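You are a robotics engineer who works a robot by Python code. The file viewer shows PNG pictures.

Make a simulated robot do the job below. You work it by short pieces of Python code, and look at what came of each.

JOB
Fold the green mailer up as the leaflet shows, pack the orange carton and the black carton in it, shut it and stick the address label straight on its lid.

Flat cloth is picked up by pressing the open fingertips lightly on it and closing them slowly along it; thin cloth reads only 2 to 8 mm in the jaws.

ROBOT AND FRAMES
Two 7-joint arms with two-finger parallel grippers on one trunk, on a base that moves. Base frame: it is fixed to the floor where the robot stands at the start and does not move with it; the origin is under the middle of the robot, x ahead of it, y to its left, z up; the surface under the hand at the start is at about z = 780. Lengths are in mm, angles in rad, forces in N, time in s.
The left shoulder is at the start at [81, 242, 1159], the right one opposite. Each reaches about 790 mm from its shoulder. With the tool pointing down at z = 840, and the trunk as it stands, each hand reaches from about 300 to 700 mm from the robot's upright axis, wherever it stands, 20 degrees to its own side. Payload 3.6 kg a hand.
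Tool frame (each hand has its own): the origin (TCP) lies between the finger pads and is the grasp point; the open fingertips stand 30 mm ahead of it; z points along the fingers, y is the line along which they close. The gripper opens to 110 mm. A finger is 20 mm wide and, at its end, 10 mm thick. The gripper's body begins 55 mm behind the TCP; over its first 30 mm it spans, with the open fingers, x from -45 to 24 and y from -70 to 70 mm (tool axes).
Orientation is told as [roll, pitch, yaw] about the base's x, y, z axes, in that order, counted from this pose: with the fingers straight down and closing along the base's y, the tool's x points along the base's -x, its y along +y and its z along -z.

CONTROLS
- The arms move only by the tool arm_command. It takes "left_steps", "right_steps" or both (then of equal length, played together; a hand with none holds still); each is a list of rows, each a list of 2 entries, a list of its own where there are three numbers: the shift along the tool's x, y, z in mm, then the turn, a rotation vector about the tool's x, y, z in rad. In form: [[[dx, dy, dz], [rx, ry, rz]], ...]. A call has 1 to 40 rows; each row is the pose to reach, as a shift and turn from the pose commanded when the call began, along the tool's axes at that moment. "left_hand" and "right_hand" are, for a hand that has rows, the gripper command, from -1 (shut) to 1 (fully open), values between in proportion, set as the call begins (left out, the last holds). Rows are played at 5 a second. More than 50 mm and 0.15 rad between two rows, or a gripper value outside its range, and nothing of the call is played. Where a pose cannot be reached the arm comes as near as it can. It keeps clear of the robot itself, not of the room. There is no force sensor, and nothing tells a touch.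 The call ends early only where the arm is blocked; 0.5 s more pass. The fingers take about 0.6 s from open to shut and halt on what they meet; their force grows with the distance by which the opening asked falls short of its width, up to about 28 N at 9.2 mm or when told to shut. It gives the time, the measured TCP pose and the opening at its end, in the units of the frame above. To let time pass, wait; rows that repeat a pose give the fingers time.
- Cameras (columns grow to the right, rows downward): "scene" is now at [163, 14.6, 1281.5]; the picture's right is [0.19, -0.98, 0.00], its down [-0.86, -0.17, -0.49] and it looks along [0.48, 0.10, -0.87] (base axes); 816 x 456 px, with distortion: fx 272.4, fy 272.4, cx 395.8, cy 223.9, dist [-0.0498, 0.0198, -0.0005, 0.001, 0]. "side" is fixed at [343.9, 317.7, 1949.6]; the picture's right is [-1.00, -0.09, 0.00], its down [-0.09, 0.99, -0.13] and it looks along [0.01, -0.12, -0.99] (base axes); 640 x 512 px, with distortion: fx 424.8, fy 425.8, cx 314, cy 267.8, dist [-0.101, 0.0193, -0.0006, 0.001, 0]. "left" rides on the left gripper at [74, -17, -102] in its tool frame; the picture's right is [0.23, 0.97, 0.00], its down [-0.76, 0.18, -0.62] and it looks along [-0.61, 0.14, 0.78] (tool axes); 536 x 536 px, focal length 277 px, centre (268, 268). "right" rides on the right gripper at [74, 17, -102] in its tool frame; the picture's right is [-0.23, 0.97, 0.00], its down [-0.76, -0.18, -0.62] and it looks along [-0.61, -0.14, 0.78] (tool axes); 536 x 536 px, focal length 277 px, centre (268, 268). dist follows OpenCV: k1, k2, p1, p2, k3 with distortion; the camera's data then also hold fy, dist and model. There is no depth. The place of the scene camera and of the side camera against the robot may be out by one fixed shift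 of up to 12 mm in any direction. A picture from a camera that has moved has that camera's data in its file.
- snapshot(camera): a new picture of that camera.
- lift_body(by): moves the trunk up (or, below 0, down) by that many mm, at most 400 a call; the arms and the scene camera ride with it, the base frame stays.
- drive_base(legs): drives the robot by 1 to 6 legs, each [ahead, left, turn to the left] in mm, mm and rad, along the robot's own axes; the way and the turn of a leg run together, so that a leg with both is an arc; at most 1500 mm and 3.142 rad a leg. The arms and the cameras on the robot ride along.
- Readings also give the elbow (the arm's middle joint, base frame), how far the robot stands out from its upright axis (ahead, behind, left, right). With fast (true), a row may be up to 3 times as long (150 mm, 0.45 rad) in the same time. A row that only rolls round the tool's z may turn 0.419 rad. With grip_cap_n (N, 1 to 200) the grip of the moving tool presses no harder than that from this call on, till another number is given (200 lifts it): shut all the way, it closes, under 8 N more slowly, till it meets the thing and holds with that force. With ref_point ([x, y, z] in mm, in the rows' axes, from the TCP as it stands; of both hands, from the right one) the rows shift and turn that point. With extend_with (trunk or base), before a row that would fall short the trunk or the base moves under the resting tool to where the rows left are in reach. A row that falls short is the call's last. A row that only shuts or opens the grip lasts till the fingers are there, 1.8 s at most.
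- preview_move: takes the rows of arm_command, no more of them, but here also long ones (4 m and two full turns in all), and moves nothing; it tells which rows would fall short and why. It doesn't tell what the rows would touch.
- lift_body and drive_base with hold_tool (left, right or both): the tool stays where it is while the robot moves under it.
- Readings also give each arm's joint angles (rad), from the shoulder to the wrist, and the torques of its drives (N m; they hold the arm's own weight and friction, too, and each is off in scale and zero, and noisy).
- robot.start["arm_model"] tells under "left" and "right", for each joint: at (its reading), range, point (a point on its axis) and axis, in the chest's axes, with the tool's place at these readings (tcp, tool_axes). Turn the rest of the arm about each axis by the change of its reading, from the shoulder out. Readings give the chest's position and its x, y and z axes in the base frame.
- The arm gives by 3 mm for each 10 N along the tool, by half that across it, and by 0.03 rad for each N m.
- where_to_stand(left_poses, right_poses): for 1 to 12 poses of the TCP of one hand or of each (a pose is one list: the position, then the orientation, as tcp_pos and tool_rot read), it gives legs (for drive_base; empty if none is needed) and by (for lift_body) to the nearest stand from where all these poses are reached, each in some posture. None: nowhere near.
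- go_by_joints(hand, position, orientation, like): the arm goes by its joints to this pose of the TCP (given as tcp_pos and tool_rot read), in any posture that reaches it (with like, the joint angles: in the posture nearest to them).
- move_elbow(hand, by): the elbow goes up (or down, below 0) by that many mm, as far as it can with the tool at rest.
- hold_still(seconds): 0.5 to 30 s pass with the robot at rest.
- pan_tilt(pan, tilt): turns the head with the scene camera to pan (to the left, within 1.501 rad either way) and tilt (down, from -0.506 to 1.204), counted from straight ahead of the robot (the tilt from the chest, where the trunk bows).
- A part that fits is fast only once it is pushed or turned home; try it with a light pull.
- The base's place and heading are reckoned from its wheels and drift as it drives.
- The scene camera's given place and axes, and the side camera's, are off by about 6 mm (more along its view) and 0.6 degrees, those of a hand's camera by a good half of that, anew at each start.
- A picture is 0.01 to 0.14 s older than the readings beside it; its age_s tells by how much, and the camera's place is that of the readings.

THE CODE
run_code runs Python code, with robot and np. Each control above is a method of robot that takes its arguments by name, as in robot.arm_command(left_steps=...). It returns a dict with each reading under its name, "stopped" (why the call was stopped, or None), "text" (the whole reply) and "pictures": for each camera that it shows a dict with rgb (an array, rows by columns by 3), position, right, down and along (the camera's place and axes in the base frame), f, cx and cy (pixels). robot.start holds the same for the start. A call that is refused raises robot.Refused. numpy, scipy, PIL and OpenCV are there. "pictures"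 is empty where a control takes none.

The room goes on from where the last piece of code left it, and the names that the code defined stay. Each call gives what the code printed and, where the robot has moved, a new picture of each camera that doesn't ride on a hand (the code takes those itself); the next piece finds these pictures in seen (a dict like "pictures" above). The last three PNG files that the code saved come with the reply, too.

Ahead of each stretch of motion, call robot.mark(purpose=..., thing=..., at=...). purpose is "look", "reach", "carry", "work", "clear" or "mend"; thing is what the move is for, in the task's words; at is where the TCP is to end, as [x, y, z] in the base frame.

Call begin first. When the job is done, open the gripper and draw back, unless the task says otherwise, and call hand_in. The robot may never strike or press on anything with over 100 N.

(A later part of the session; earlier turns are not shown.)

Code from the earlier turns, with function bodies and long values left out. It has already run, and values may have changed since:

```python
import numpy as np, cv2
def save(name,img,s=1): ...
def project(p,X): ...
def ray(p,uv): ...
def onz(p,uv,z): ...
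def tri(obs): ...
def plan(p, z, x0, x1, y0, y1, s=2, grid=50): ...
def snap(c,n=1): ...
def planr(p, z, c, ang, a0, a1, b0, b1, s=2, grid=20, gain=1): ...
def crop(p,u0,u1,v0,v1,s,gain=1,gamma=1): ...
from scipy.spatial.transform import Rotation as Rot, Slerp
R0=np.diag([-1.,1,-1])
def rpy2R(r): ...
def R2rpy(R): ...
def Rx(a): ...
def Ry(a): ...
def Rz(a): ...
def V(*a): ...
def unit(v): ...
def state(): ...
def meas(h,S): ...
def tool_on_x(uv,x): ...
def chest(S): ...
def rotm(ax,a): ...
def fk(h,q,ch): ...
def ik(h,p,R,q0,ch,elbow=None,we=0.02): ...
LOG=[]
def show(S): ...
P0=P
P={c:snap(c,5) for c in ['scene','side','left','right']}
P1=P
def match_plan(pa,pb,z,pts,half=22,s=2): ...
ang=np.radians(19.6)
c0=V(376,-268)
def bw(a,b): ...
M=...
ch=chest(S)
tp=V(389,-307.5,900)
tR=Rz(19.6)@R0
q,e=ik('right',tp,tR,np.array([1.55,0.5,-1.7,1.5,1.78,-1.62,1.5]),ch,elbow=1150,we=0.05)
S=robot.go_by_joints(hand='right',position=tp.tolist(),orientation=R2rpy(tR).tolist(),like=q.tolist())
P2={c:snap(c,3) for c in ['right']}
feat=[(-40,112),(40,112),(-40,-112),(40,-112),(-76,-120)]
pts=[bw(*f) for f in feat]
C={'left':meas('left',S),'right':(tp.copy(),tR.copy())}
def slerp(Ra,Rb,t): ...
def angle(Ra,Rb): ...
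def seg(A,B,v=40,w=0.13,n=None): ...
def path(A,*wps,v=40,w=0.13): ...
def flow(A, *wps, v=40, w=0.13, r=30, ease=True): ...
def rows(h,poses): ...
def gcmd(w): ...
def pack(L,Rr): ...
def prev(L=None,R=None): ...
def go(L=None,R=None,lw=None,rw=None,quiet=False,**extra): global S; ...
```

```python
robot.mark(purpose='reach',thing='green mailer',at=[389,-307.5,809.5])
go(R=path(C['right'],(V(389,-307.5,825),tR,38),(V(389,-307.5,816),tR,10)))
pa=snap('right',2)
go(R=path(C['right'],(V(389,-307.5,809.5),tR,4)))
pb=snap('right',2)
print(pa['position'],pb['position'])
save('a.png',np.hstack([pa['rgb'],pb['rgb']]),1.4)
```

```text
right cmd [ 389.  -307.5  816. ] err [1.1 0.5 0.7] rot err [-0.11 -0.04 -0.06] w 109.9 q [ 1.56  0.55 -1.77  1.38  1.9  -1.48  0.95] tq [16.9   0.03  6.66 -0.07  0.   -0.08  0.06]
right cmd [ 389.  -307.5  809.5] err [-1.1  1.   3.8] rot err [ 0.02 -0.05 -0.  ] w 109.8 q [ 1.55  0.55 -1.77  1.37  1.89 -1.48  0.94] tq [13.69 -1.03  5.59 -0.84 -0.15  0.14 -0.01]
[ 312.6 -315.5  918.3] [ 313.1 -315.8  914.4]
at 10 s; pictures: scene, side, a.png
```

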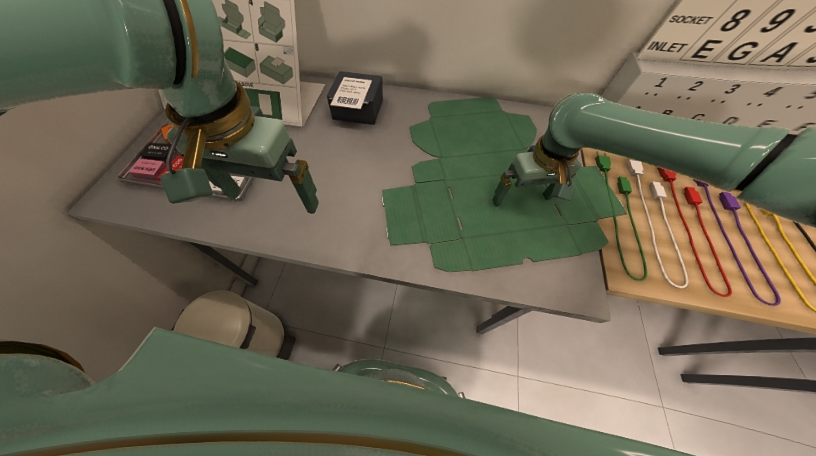

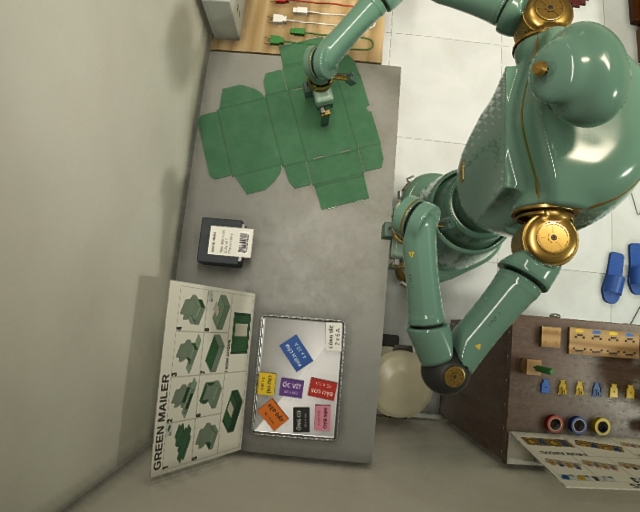

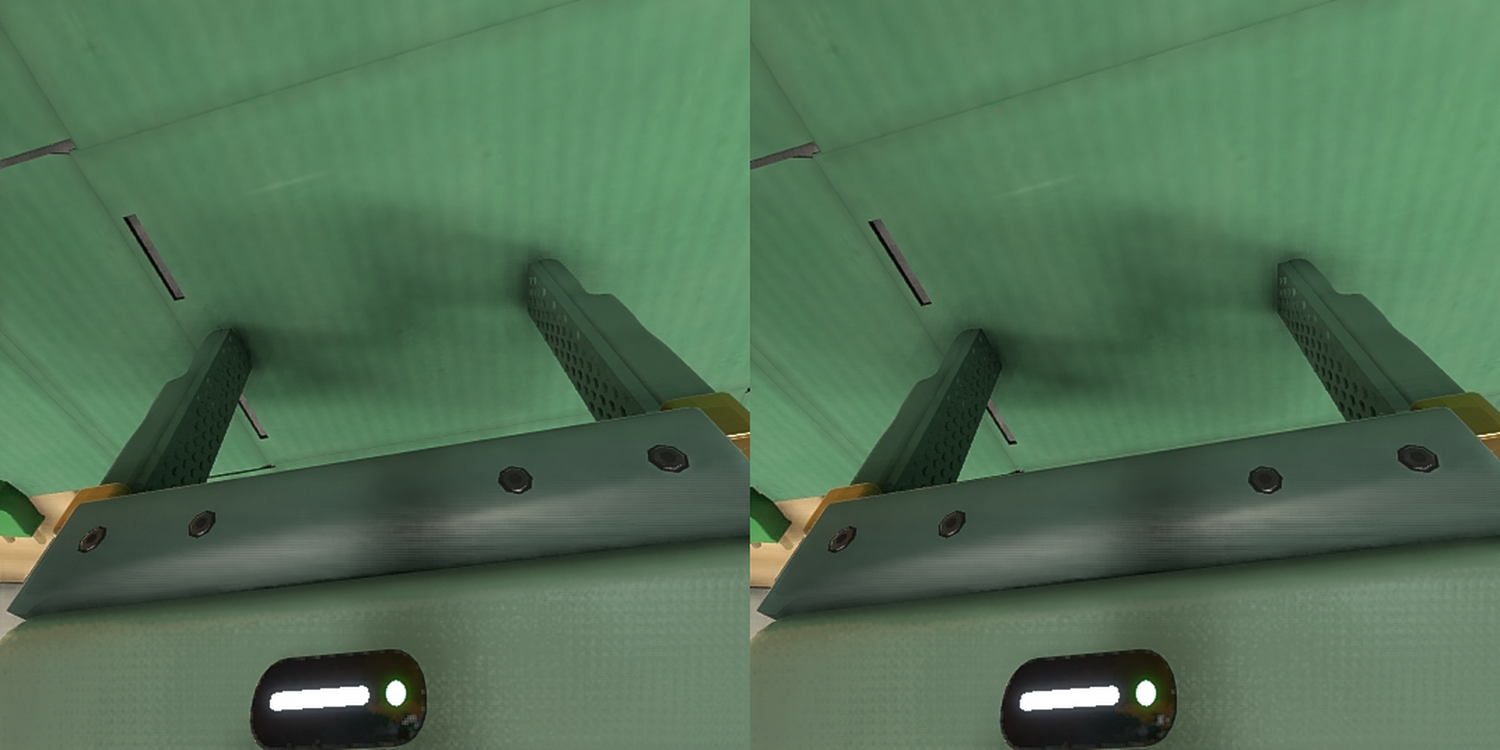

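```python
robot.mark(purpose='carry',thing='green mailer',at=[272,-157,809.5])
A=C['right']; B=(V(272,-157,809.5),R0.copy())
ts=np.cumsum([0.4,0.8,1,1,1,1,1,1,1,0.8,0.4]); ts/=ts[-1]
go(R=[(A[0]+t*(B[0]-A[0]),slerp(A[1],B[1],t)) for t in ts])
P={c:snap(c,3) for c in ['scene','side','left','right']}
save('a.png',planr(P['scene'],782,(272,-115),0,-170,390,-290,290,2,gain=1.3))
save('b.png',np.hstack([P['left']['rgb'],P['right']['rgb']]),1.4)
```

```text
right cmd [ 272.  -157.   809.5] err [ 38.4 -49.3   3.5] rot err [-0.06 -0.    6.53] w 109.9 q [ 1.59  0.42 -1.86  1.66  1.81 -1.47  1.6 ] tq [14.93 -0.9   7.16 -0.08 -0.04  0.02  0.02]
STOPPED stopped in row 9 (right hand): the arm was blocked; the commanded pose is now the measured one time_s: 11.7
left_tcp_pos: [175.4, 114.7, 995.3]
left_tool_rot: [0.001, -0.002, 0.0]
left_width: 109.5
left_joint angles: [1.578, 1.066, -1.269, 2.438, 2.386, -2.152, 2.114]
left_joint torques: [10.9, 1.57, 4.19, -0.04, 0.02, 0.0, 0.01]
left_elbow: [90.9, 388.8, 1137.7]
right_tcp_pos: [310.4, -206.3, 813.0]
right_tool_rot: [-0.001, 0.0, 0.114]
right_width: 109.9
right_joint angles: [1.588, 0.421, -1.861, 1.656, 1.813, -1.466, 1.597]
right_joint torques: [14.93, -0.9, 7.16, -0.08, -0.04, 0.02, 0.02]
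right_elbow: [206.7, -458.0, 1105.1]
right joints allow a turn about the tool's z of: [1.396, -4
Traceback (most recent call last):
  File "code13", line 5, in <module>
    go(R=[(A[0]+t*(B[0]-A[0]),slerp(A[1],B[1],t)) for t in ts])
    ~~^^^^^^^^^^^^^^^^^^^^^^^^^^^^^^^^^^^^^^^^^^^^^^^^^^^^^^^^^
  File "code11", line 69, in go
    print('STOPPED',S['stopped'],S['text'][:600]); raise RuntimeError('stopped')
                                                   ^^^^^^^^^^^^^^^^^^^^^^^^^^^^^
RuntimeError: stopped
at 12 s; pictures: scene, side
```

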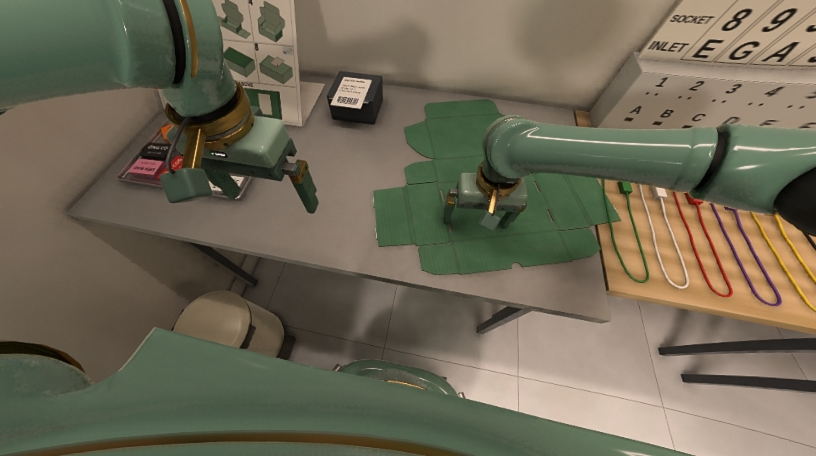

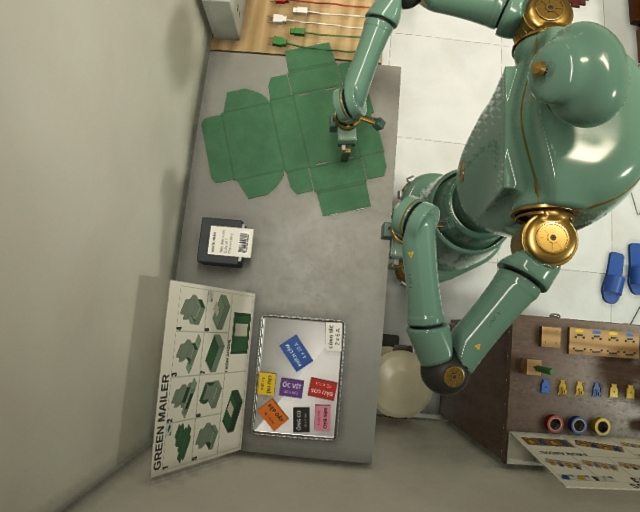

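```python
print(S['text'])
P={c:snap(c,3) for c in ['scene','side','left','right']}
save('a.png',planr(P['side'],782,(365,-252),np.radians(17),-200,390,-320,290,2,gain=1.3))
save('b.png',P['right']['rgb'],2)
save('c.png',crop(P['scene'],360,680,80,300,4,1.2,0.8))
```

```text
time_s: 11.7
left_tcp_pos: [175.4, 114.7, 995.3]
left_tool_rot: [0.001, -0.002, 0.0]
left_width: 109.5
left_joint angles: [1.578, 1.066, -1.269, 2.438, 2.386, -2.152, 2.114]
left_joint torques: [10.9, 1.57, 4.19, -0.04, 0.02, 0.0, 0.01]
left_elbow: [90.9, 388.8, 1137.7]
right_tcp_pos: [310.4, -206.3, 813.0]
right_tool_rot: [-0.001, 0.0, 0.114]
right_width: 109.9
right_joint angles: [1.588, 0.421, -1.861, 1.656, 1.813, -1.466, 1.597]
right_joint torques: [14.93, -0.9, 7.16, -0.08, -0.04, 0.02, 0.02]
right_elbow: [206.7, -458.0, 1105.1]
right joints allow a turn about the tool's z of: [1.396, -4.712]
trunk travel left (down, up): [-274.0, 489.0]
robot x, y, heading: [-168.1, -112.3, -0.006]
stands out: [529.0, 323.0, 568.0, 413.0]
chest position: [-103.3, -113.0, 1161.4]
chest axes: [[0.985, -0.0017, -0.1725], [0.0017, 1.0, -0.0002], [0.1725, -0.0001, 0.985]]
head pan, tilt: [0.195, 1.061]
stopped in row 9 (right hand): the arm was blocked; the commanded pose is now the measured one
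at 12 s; pictures: a.png, b.png, c.png
```

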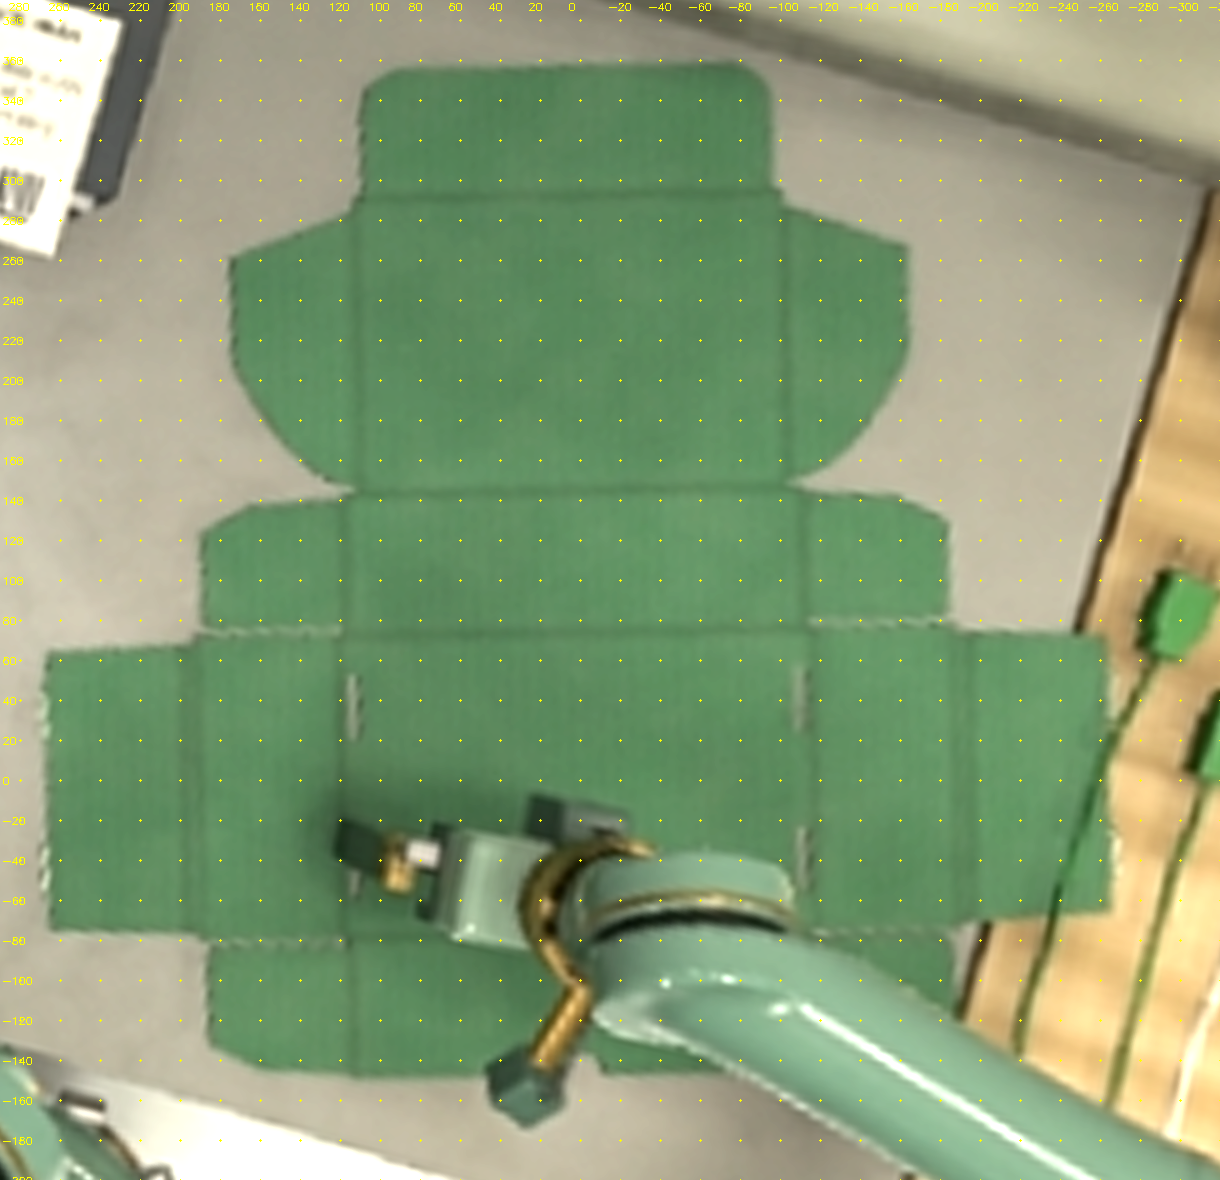

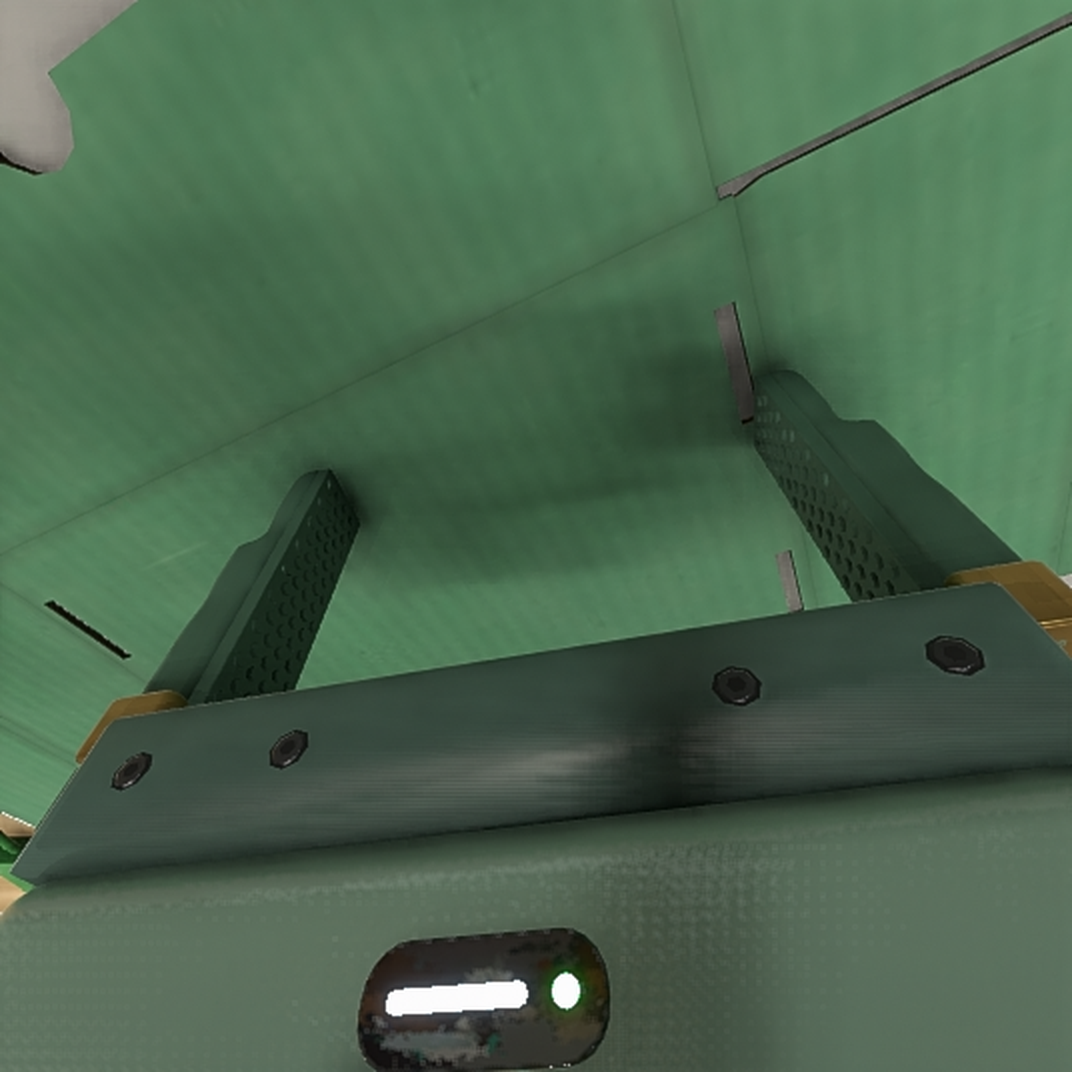

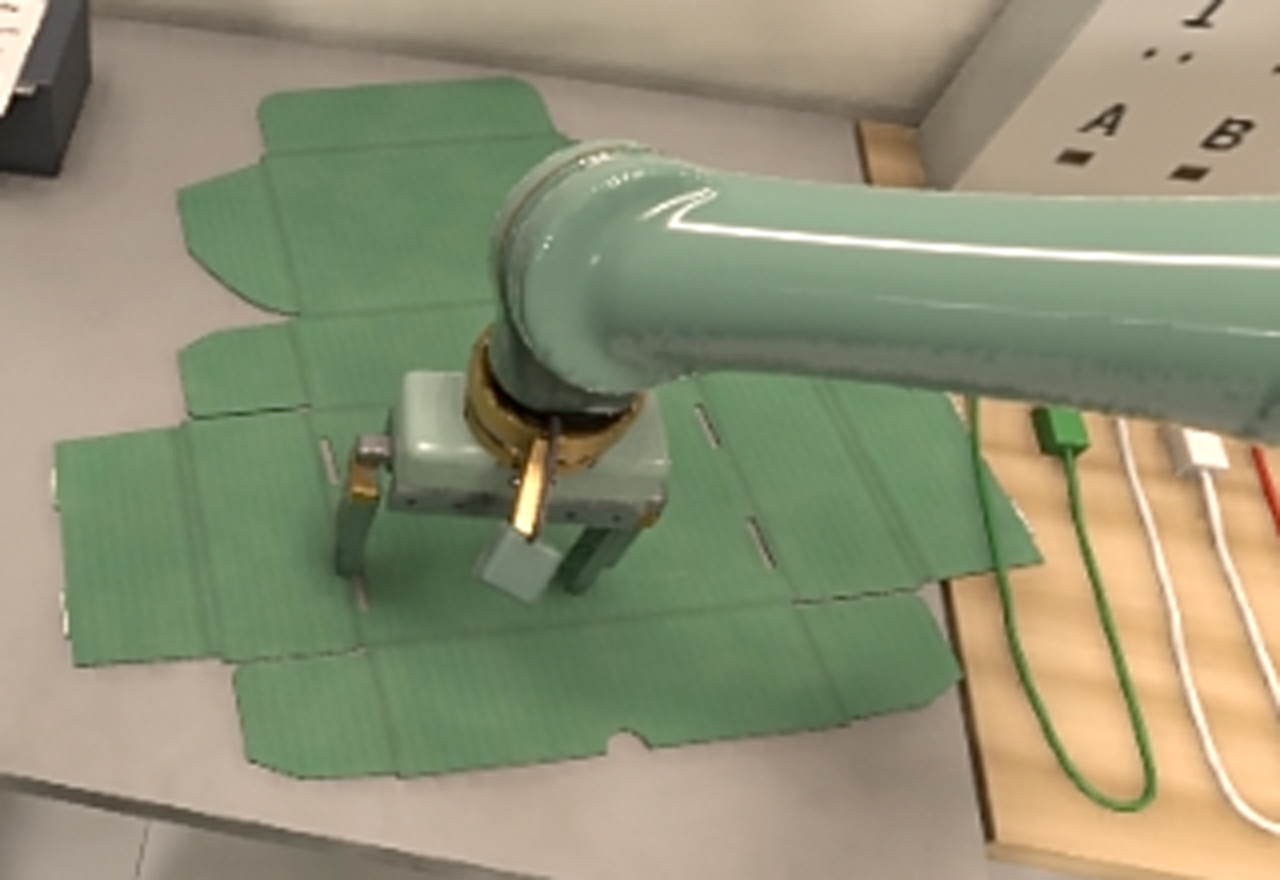

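```python
C['right']=meas('right',S)
a=planr(P1['scene'],782,(400,-480),0,-200,200,-120,120,2.6,gain=1.2); b=planr(P['scene'],782,(400,-480),0,-200,200,-120,120,2.6,gain=1.2)
save('a.png',np.hstack([a,b]))
save('b.png',np.hstack([crop(P['right'],0,110,260,450,5,1.2,0.8),crop(P['right'],320,450,70,260,5,1.2,0.8)]))
a=crop(P1['side'],250,410,10,130,5,1.1); b=crop(P['side'],250,410,10,130,5,1.1)
save('c.png',np.hstack([a,b]))
print([ (l[0]) for l in LOG])
```

```text
[8.8, 9.6, 11.7]
at 12 s; pictures: a.png, b.png, c.png
```

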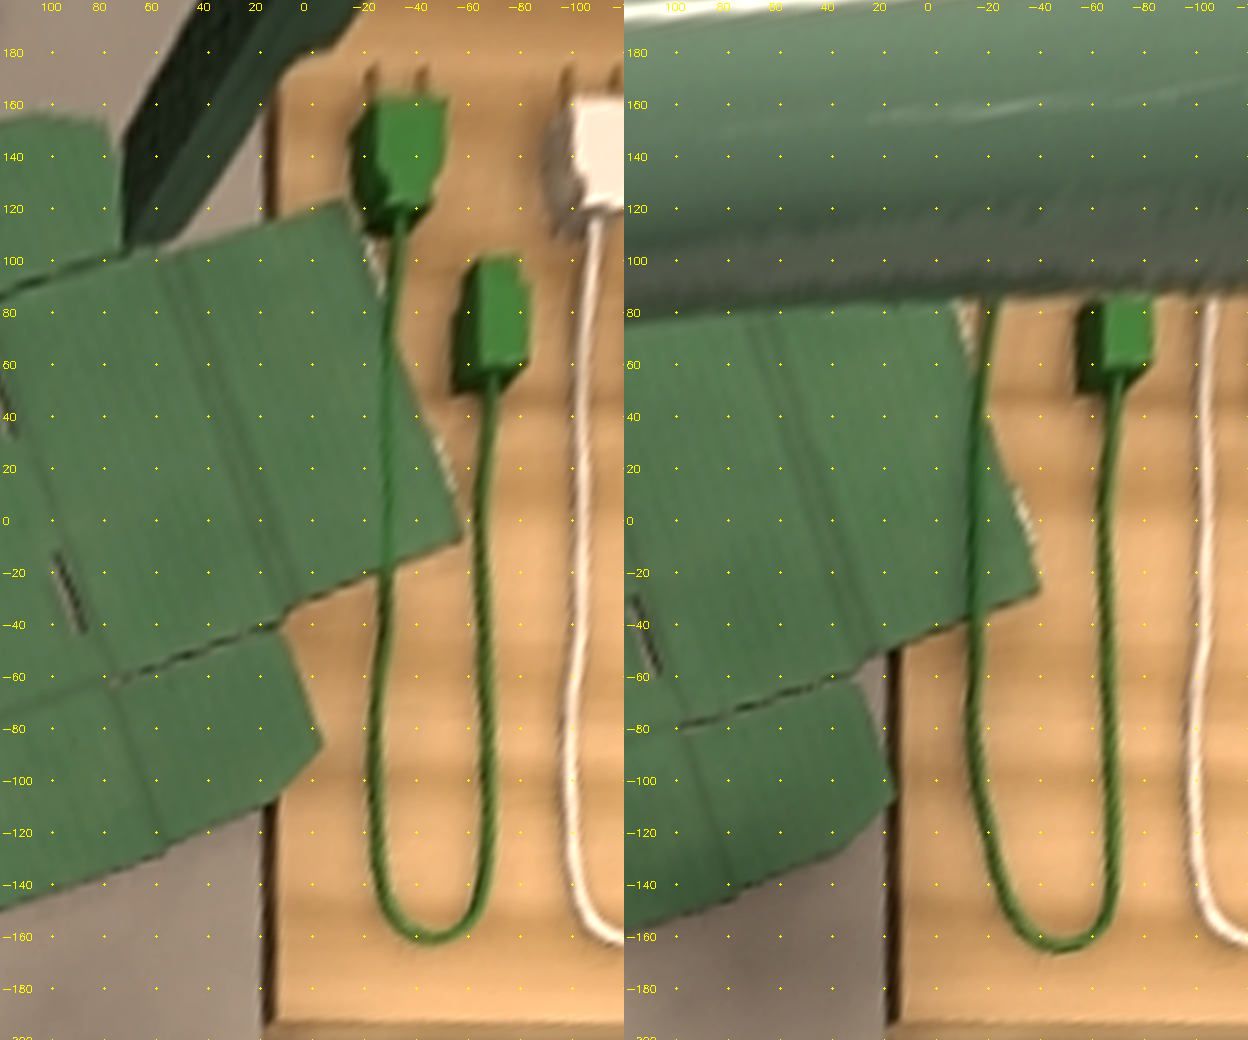

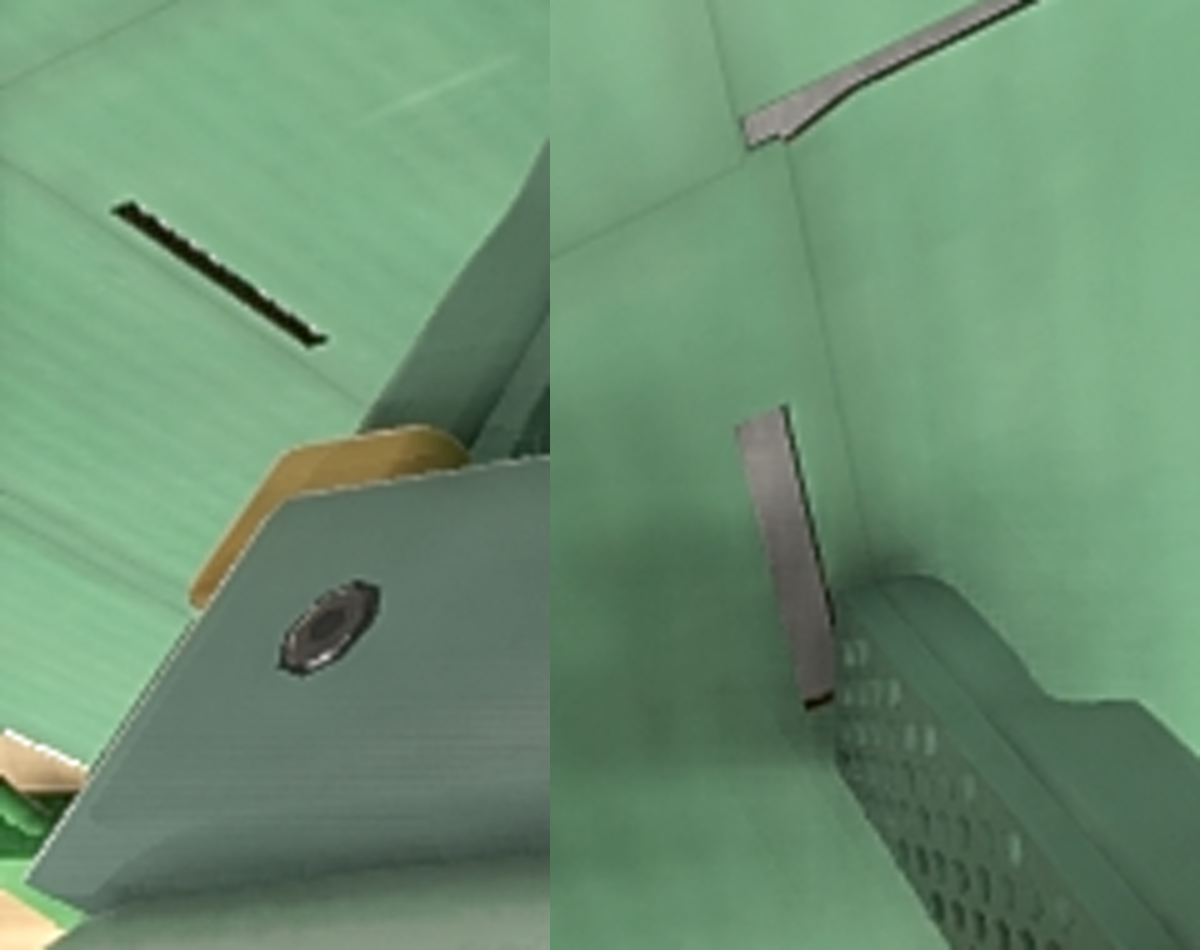

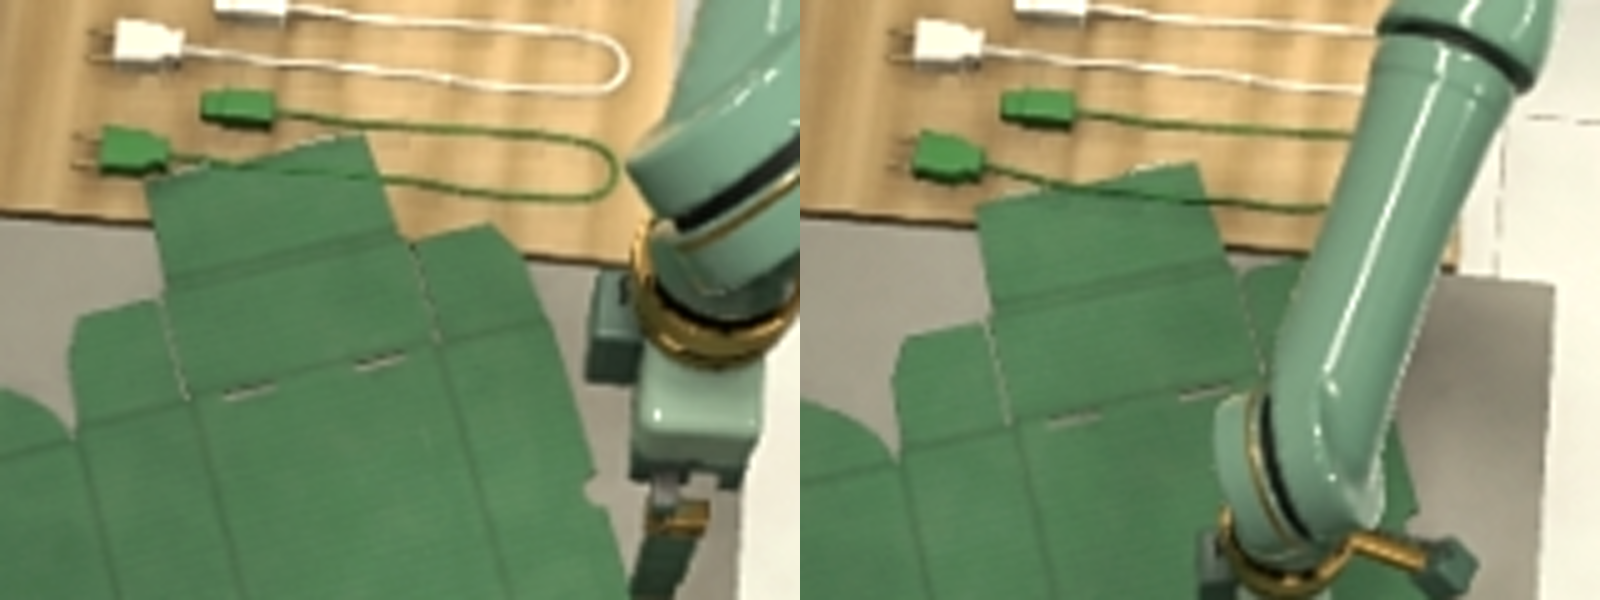

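```python
import time
ZT=780.0; TH=1.6
G=dict(A=75.5,B=118.5,H=71.0,Bw=115.6,ear=71.0,Ho=71.5,st=6.5,Hi=69.5,Ld=147.5,Bl=108,wing=62,tuck=65,Bt=102)
def panels(G=G):
    # name: (parent, hinge point, hinge axis, outline) in flat coordinates (a,b)
    A,B,H,Bw=G['A'],G['B'],G['H'],G['Bw']; D={}
    D['base']=(None,None,None,[(-A,-B),(-A,B),(A,B),(A,-B)])
    D['F']=('base',(-A,0),(0,1),[(-A,-Bw),(-A-H+0.7,-Bw),(-A-H+0.7,-10),(-A-H+8,-7),(-A-H+10.7,0),(-A-H+8,7),(-A-H+0.7,10),(-A-H+0.7,Bw),(-A,Bw)])
    D['K']=('base',(A,0),(0,-1),[(A,-Bw),(A+H+0.5,-Bw),(A+H+0.5,Bw),(A,Bw)])
    a1=A+H+0.5; a2=a1+G['Ld']; Bl=G['Bl']; Bt=G['Bt']; T=G['tuck']
    D['lid']=('K',(a1,0),(0,-1),[(a1,-Bl),(a2,-Bl),(a2,Bl),(a1,Bl)])
    D['T']=('lid',(a2,0),(0,-1),[(a2,-Bt),(a2+T-20,-Bt),(a2+T-6,-Bt+6),(a2+T,-Bt+20),(a2+T,Bt-20),(a2+T-6,Bt-6),(a2+T-20,Bt),(a2,Bt)])
    for s,n in [(1,'L'),(-1,'R')]:
        e=Bw+G['ear']
        for t,m in [(-1,'F'),(1,'K')]:
            D['e'+m+n]=(m,(0,s*Bw),(s,0),[(t*(A+3.5),s*Bw),(t*(A+3.5),s*(e-3)),(t*(A+7),s*e),(t*(A+53),s*e),(t*(A+66),s*(e-24)),(t*(A+69),s*Bw)])
        b1=B+G['Ho']; b2=b1+G['st']; b3=b2+G['Hi']
        D['O'+n]=('base',(0,s*B),(s,0),[(-A,s*B),(-A-1,s*b1),(A+1,s*b1),(A,s*B)])
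        D['S'+n]=('O'+n,(0,s*b1),(s,0),[(-73,s*b1),(-73,s*b2),(73,s*b2),(73,s*b1)])
        D['I'+n]=('S'+n,(0,s*b2),(s,0),[(-73,s*b2),(-69.5,s*b3),(-55,s*b3),(-52,s*(b3+3)),(-28,s*(b3+3)),(-25,s*b3),(25,s*b3),(28,s*(b3+3)),(52,s*(b3+3)),(55,s*b3),(69.5,s*b3),(73,s*b2)])
        w=Bl+G['wing']
        D['W'+n]=('lid',(0,s*Bl),(s,0),[(a1+2.5,s*Bl),(a1+8,s*(Bl+16)),(a1+20,s*(Bl+32)),(a1+40,s*(Bl+48)),(a1+65,s*w),(a1+119.5,s*w),(a2-6,s*Bl)])
    return D
PAN=panels()
def boxT(pose,ang,PAN_=None):
    D=PAN_ or PAN; T={}
    Rb=Rz(pose[2]); tb=V(pose[0],pose[1],ZT+TH)
    if len(pose)>3: Rb=Rb@Ry(pose[4])@Rx(pose[5]); tb=tb+V(0,0,pose[3])
    def get(n):
        if n in T: return T[n]
        par,hp,ax,_=D[n]
        if par is None: T[n]=(Rb,tb)
        else:
            Rp,tp=get(par); Rh=rotm(V(ax[0],ax[1],0),np.radians(ang.get(n,0))); h=V(hp[0],hp[1],0)
            T[n]=(Rp@Rh,tp+Rp@(h-Rh@h))
        return T[n]
    for n in D: get(n)
    return T
def boxpt(pose,ang,n,a,b,z=0):
    R,t=boxT(pose,ang)[n]; return R@V(a,b,z)+t
def overlay(p,pose,ang,box=None,s=2,gain=1.2,gamma=0.8,names=None):
    Hh,Ww=p['rgb'].shape[:2]; box=box or (0,Ww,0,Hh)
    im=crop(p,*box,s,gain,gamma); T=boxT(pose,ang)
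    polys=[(n,PAN[n][3]) for n in PAN if names is None or n in names]
    if names is None or 'base' in names: polys+=[('base',[(t*24.7,sg*110.3),(t*56,sg*110.3),(t*56,sg*114.8),(t*24.7,sg*114.8)]) for t in (1,-1) for sg in (1,-1)]
    for n,pl in polys:
        R,t=T[n]; pl=np.array(pl+[pl[0]],float)
        pts=np.vstack([np.linspace(a,b,max(2,int(np.linalg.norm(a-b)/4))) for a,b in zip(pl[:-1],pl[1:])])
        X=np.c_[pts,np.zeros(len(pts))]@R.T+t
        X=X[(X-p['position'])@p['along']>15]
        if len(X)==0: continue
        uv=(project(p,X)-[box[0],box[2]]+0.5)*s-0.5
        for u,v in uv:
            if 0<=u<im.shape[1] and 0<=v<im.shape[0]: cv2.circle(im,(int(round(u)),int(round(v))),1,(255,60,255),-1)
    return im
save('a.png',overlay(P1['scene'],(374,-268,19.6),{},(360,660,80,300),4))
save('b.png',overlay(P1['right'],(375,-269,19.7),{},(80,440,50,350),3.5))
save('c.png',overlay(P['right'],(361,-247,18),{},None,2))
```

```text
at 12 s; pictures: a.png, b.png, c.png
```

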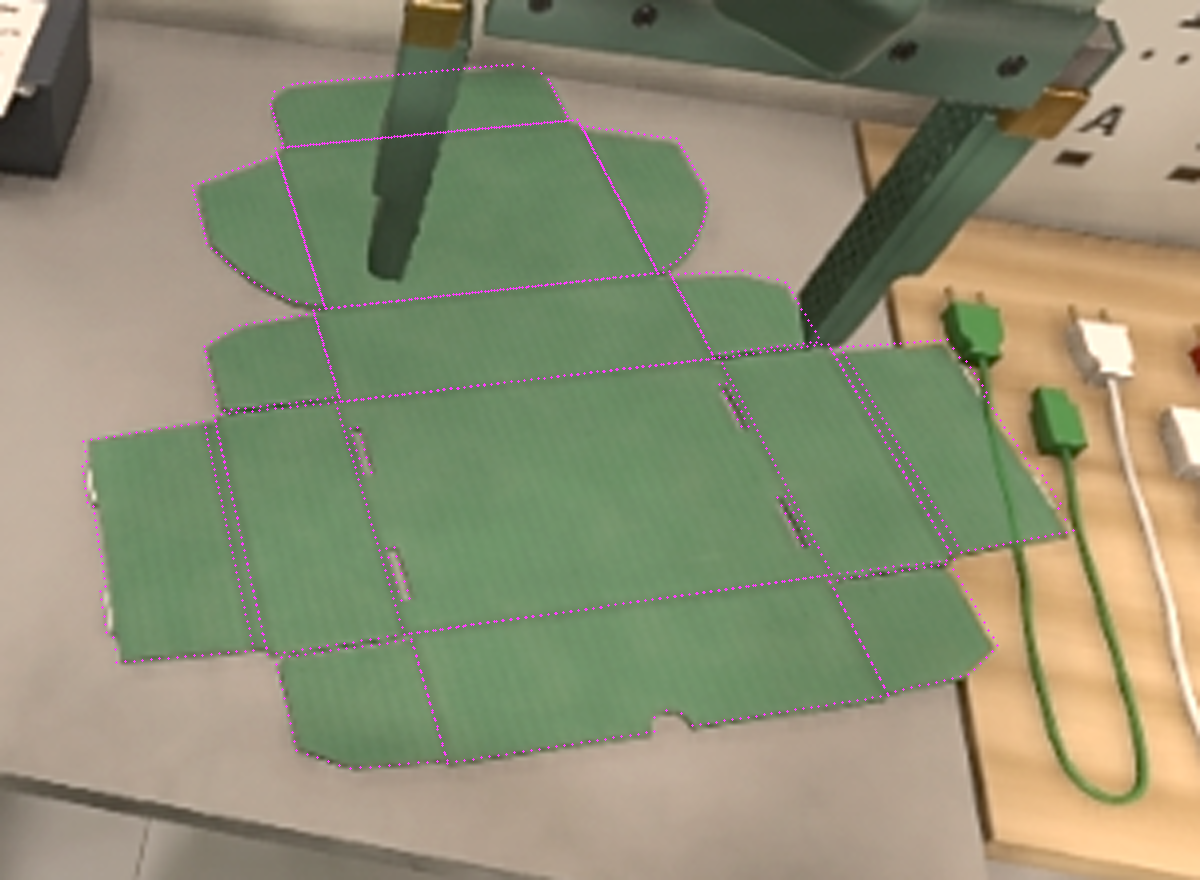

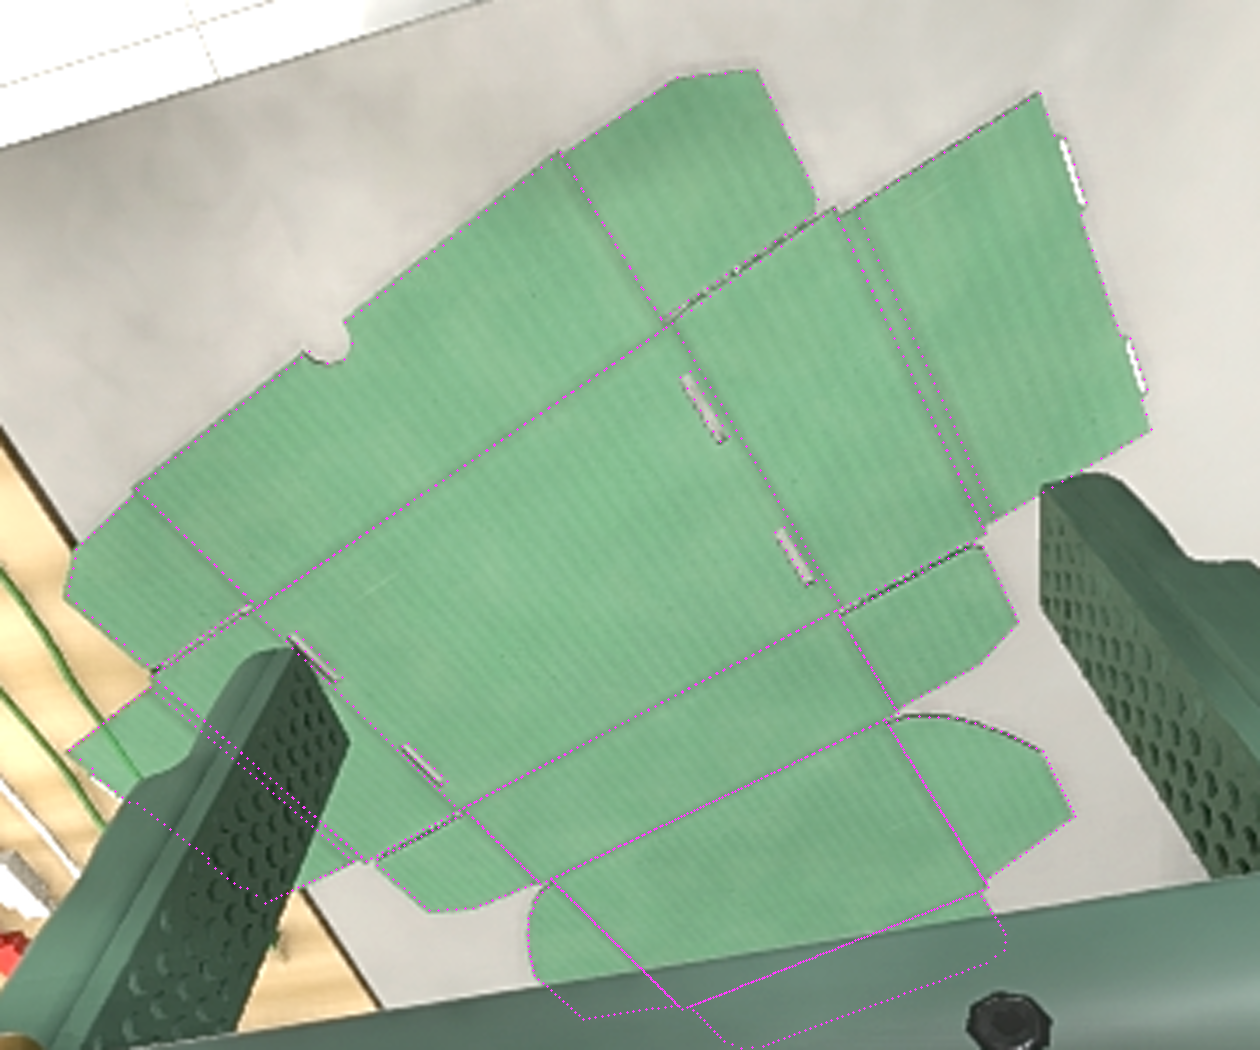

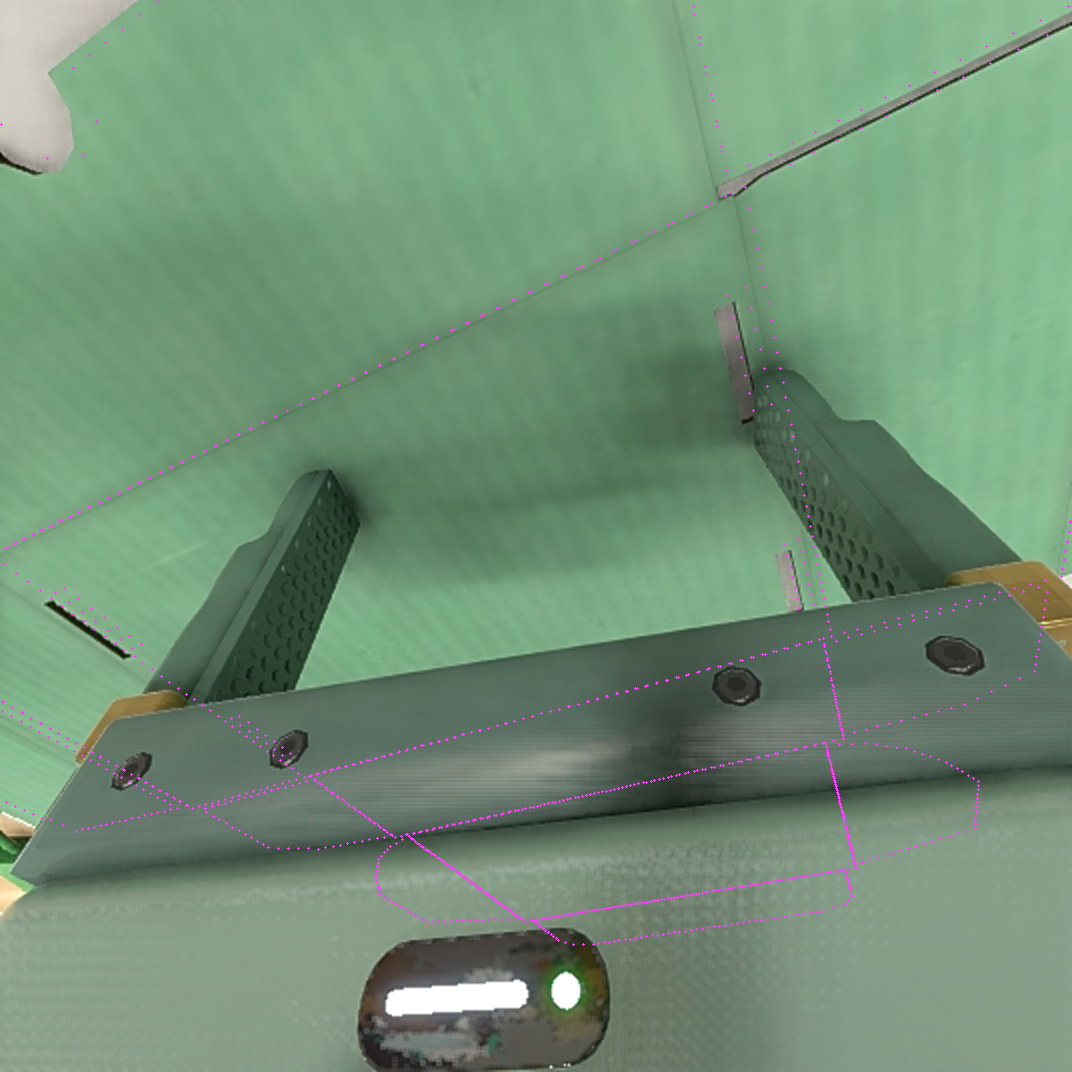

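```python
TH=2.5
BP=(362,-251,18.0)
def B2W(a,b,z=0,pose=None):
    pose=pose or BP
    return Rz(pose[2])@V(a,b,0)+V(pose[0],pose[1],ZT+z)
robot.mark(purpose='mend',thing='green mailer',at=B2W(0,-38,30).tolist())
Rg=Rz(18)@R0; p0=C['right'][0]
pts=flow(C['right'],(p0+V(0,0,14),C['right'][1]),(B2W(0,-38,46),Rg),(B2W(0,-38,36),Rg),v=35,r=14)+[(B2W(0,-38,32.5),Rg),(B2W(0,-38,30),Rg)]
go(R=pts)
pa=snap('right')
robot.mark(purpose='carry',thing='green mailer',at=B2W(0,-38,30,(307,-219,9)).tolist())
A=C['right']; B=(B2W(0,-38,30,(307,-219,9)),Rz(9)@R0)
ts=np.cumsum([0.3,0.7,1,1,1,1,1,0.6]); ts/=ts[-1]
go(R=[(A[0]+t*(B[0]-A[0]),slerp(A[1],B[1],t)) for t in ts])
P={c:snap(c,2) for c in ['scene','side','right']}
save('a.png',overlay(P['scene'],(307,-219,9),{},(340,680,80,320),3.6))
save('b.png',np.hstack([pa['rgb'],P['right']['rgb']]),1.3)
```

```text
right cmd [ 373.74 -287.14  810.  ] err [-0.54 -2.46  3.1 ] rot err [-0.02 -0.13 -0.24] w 109.7 q [ 1.55  0.54 -1.77  1.45  1.86 -1.48  1.06] tq [12.92  0.18  4.92 -0.18  0.17 -0.01 -0.12]
right cmd [ 312.94 -256.53  810.  ] err [ 2.06 -0.97  2.7 ] rot err [ 0.05 -0.34 -0.29] w 109.7 q [ 1.57  0.56 -1.84  1.71  1.78 -1.47  1.47] tq [ 9.73 -1.46  4.16  0.81  0.77  0.43 -0.03]
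at 15 s; pictures: scene, side, a.png, b.png
```

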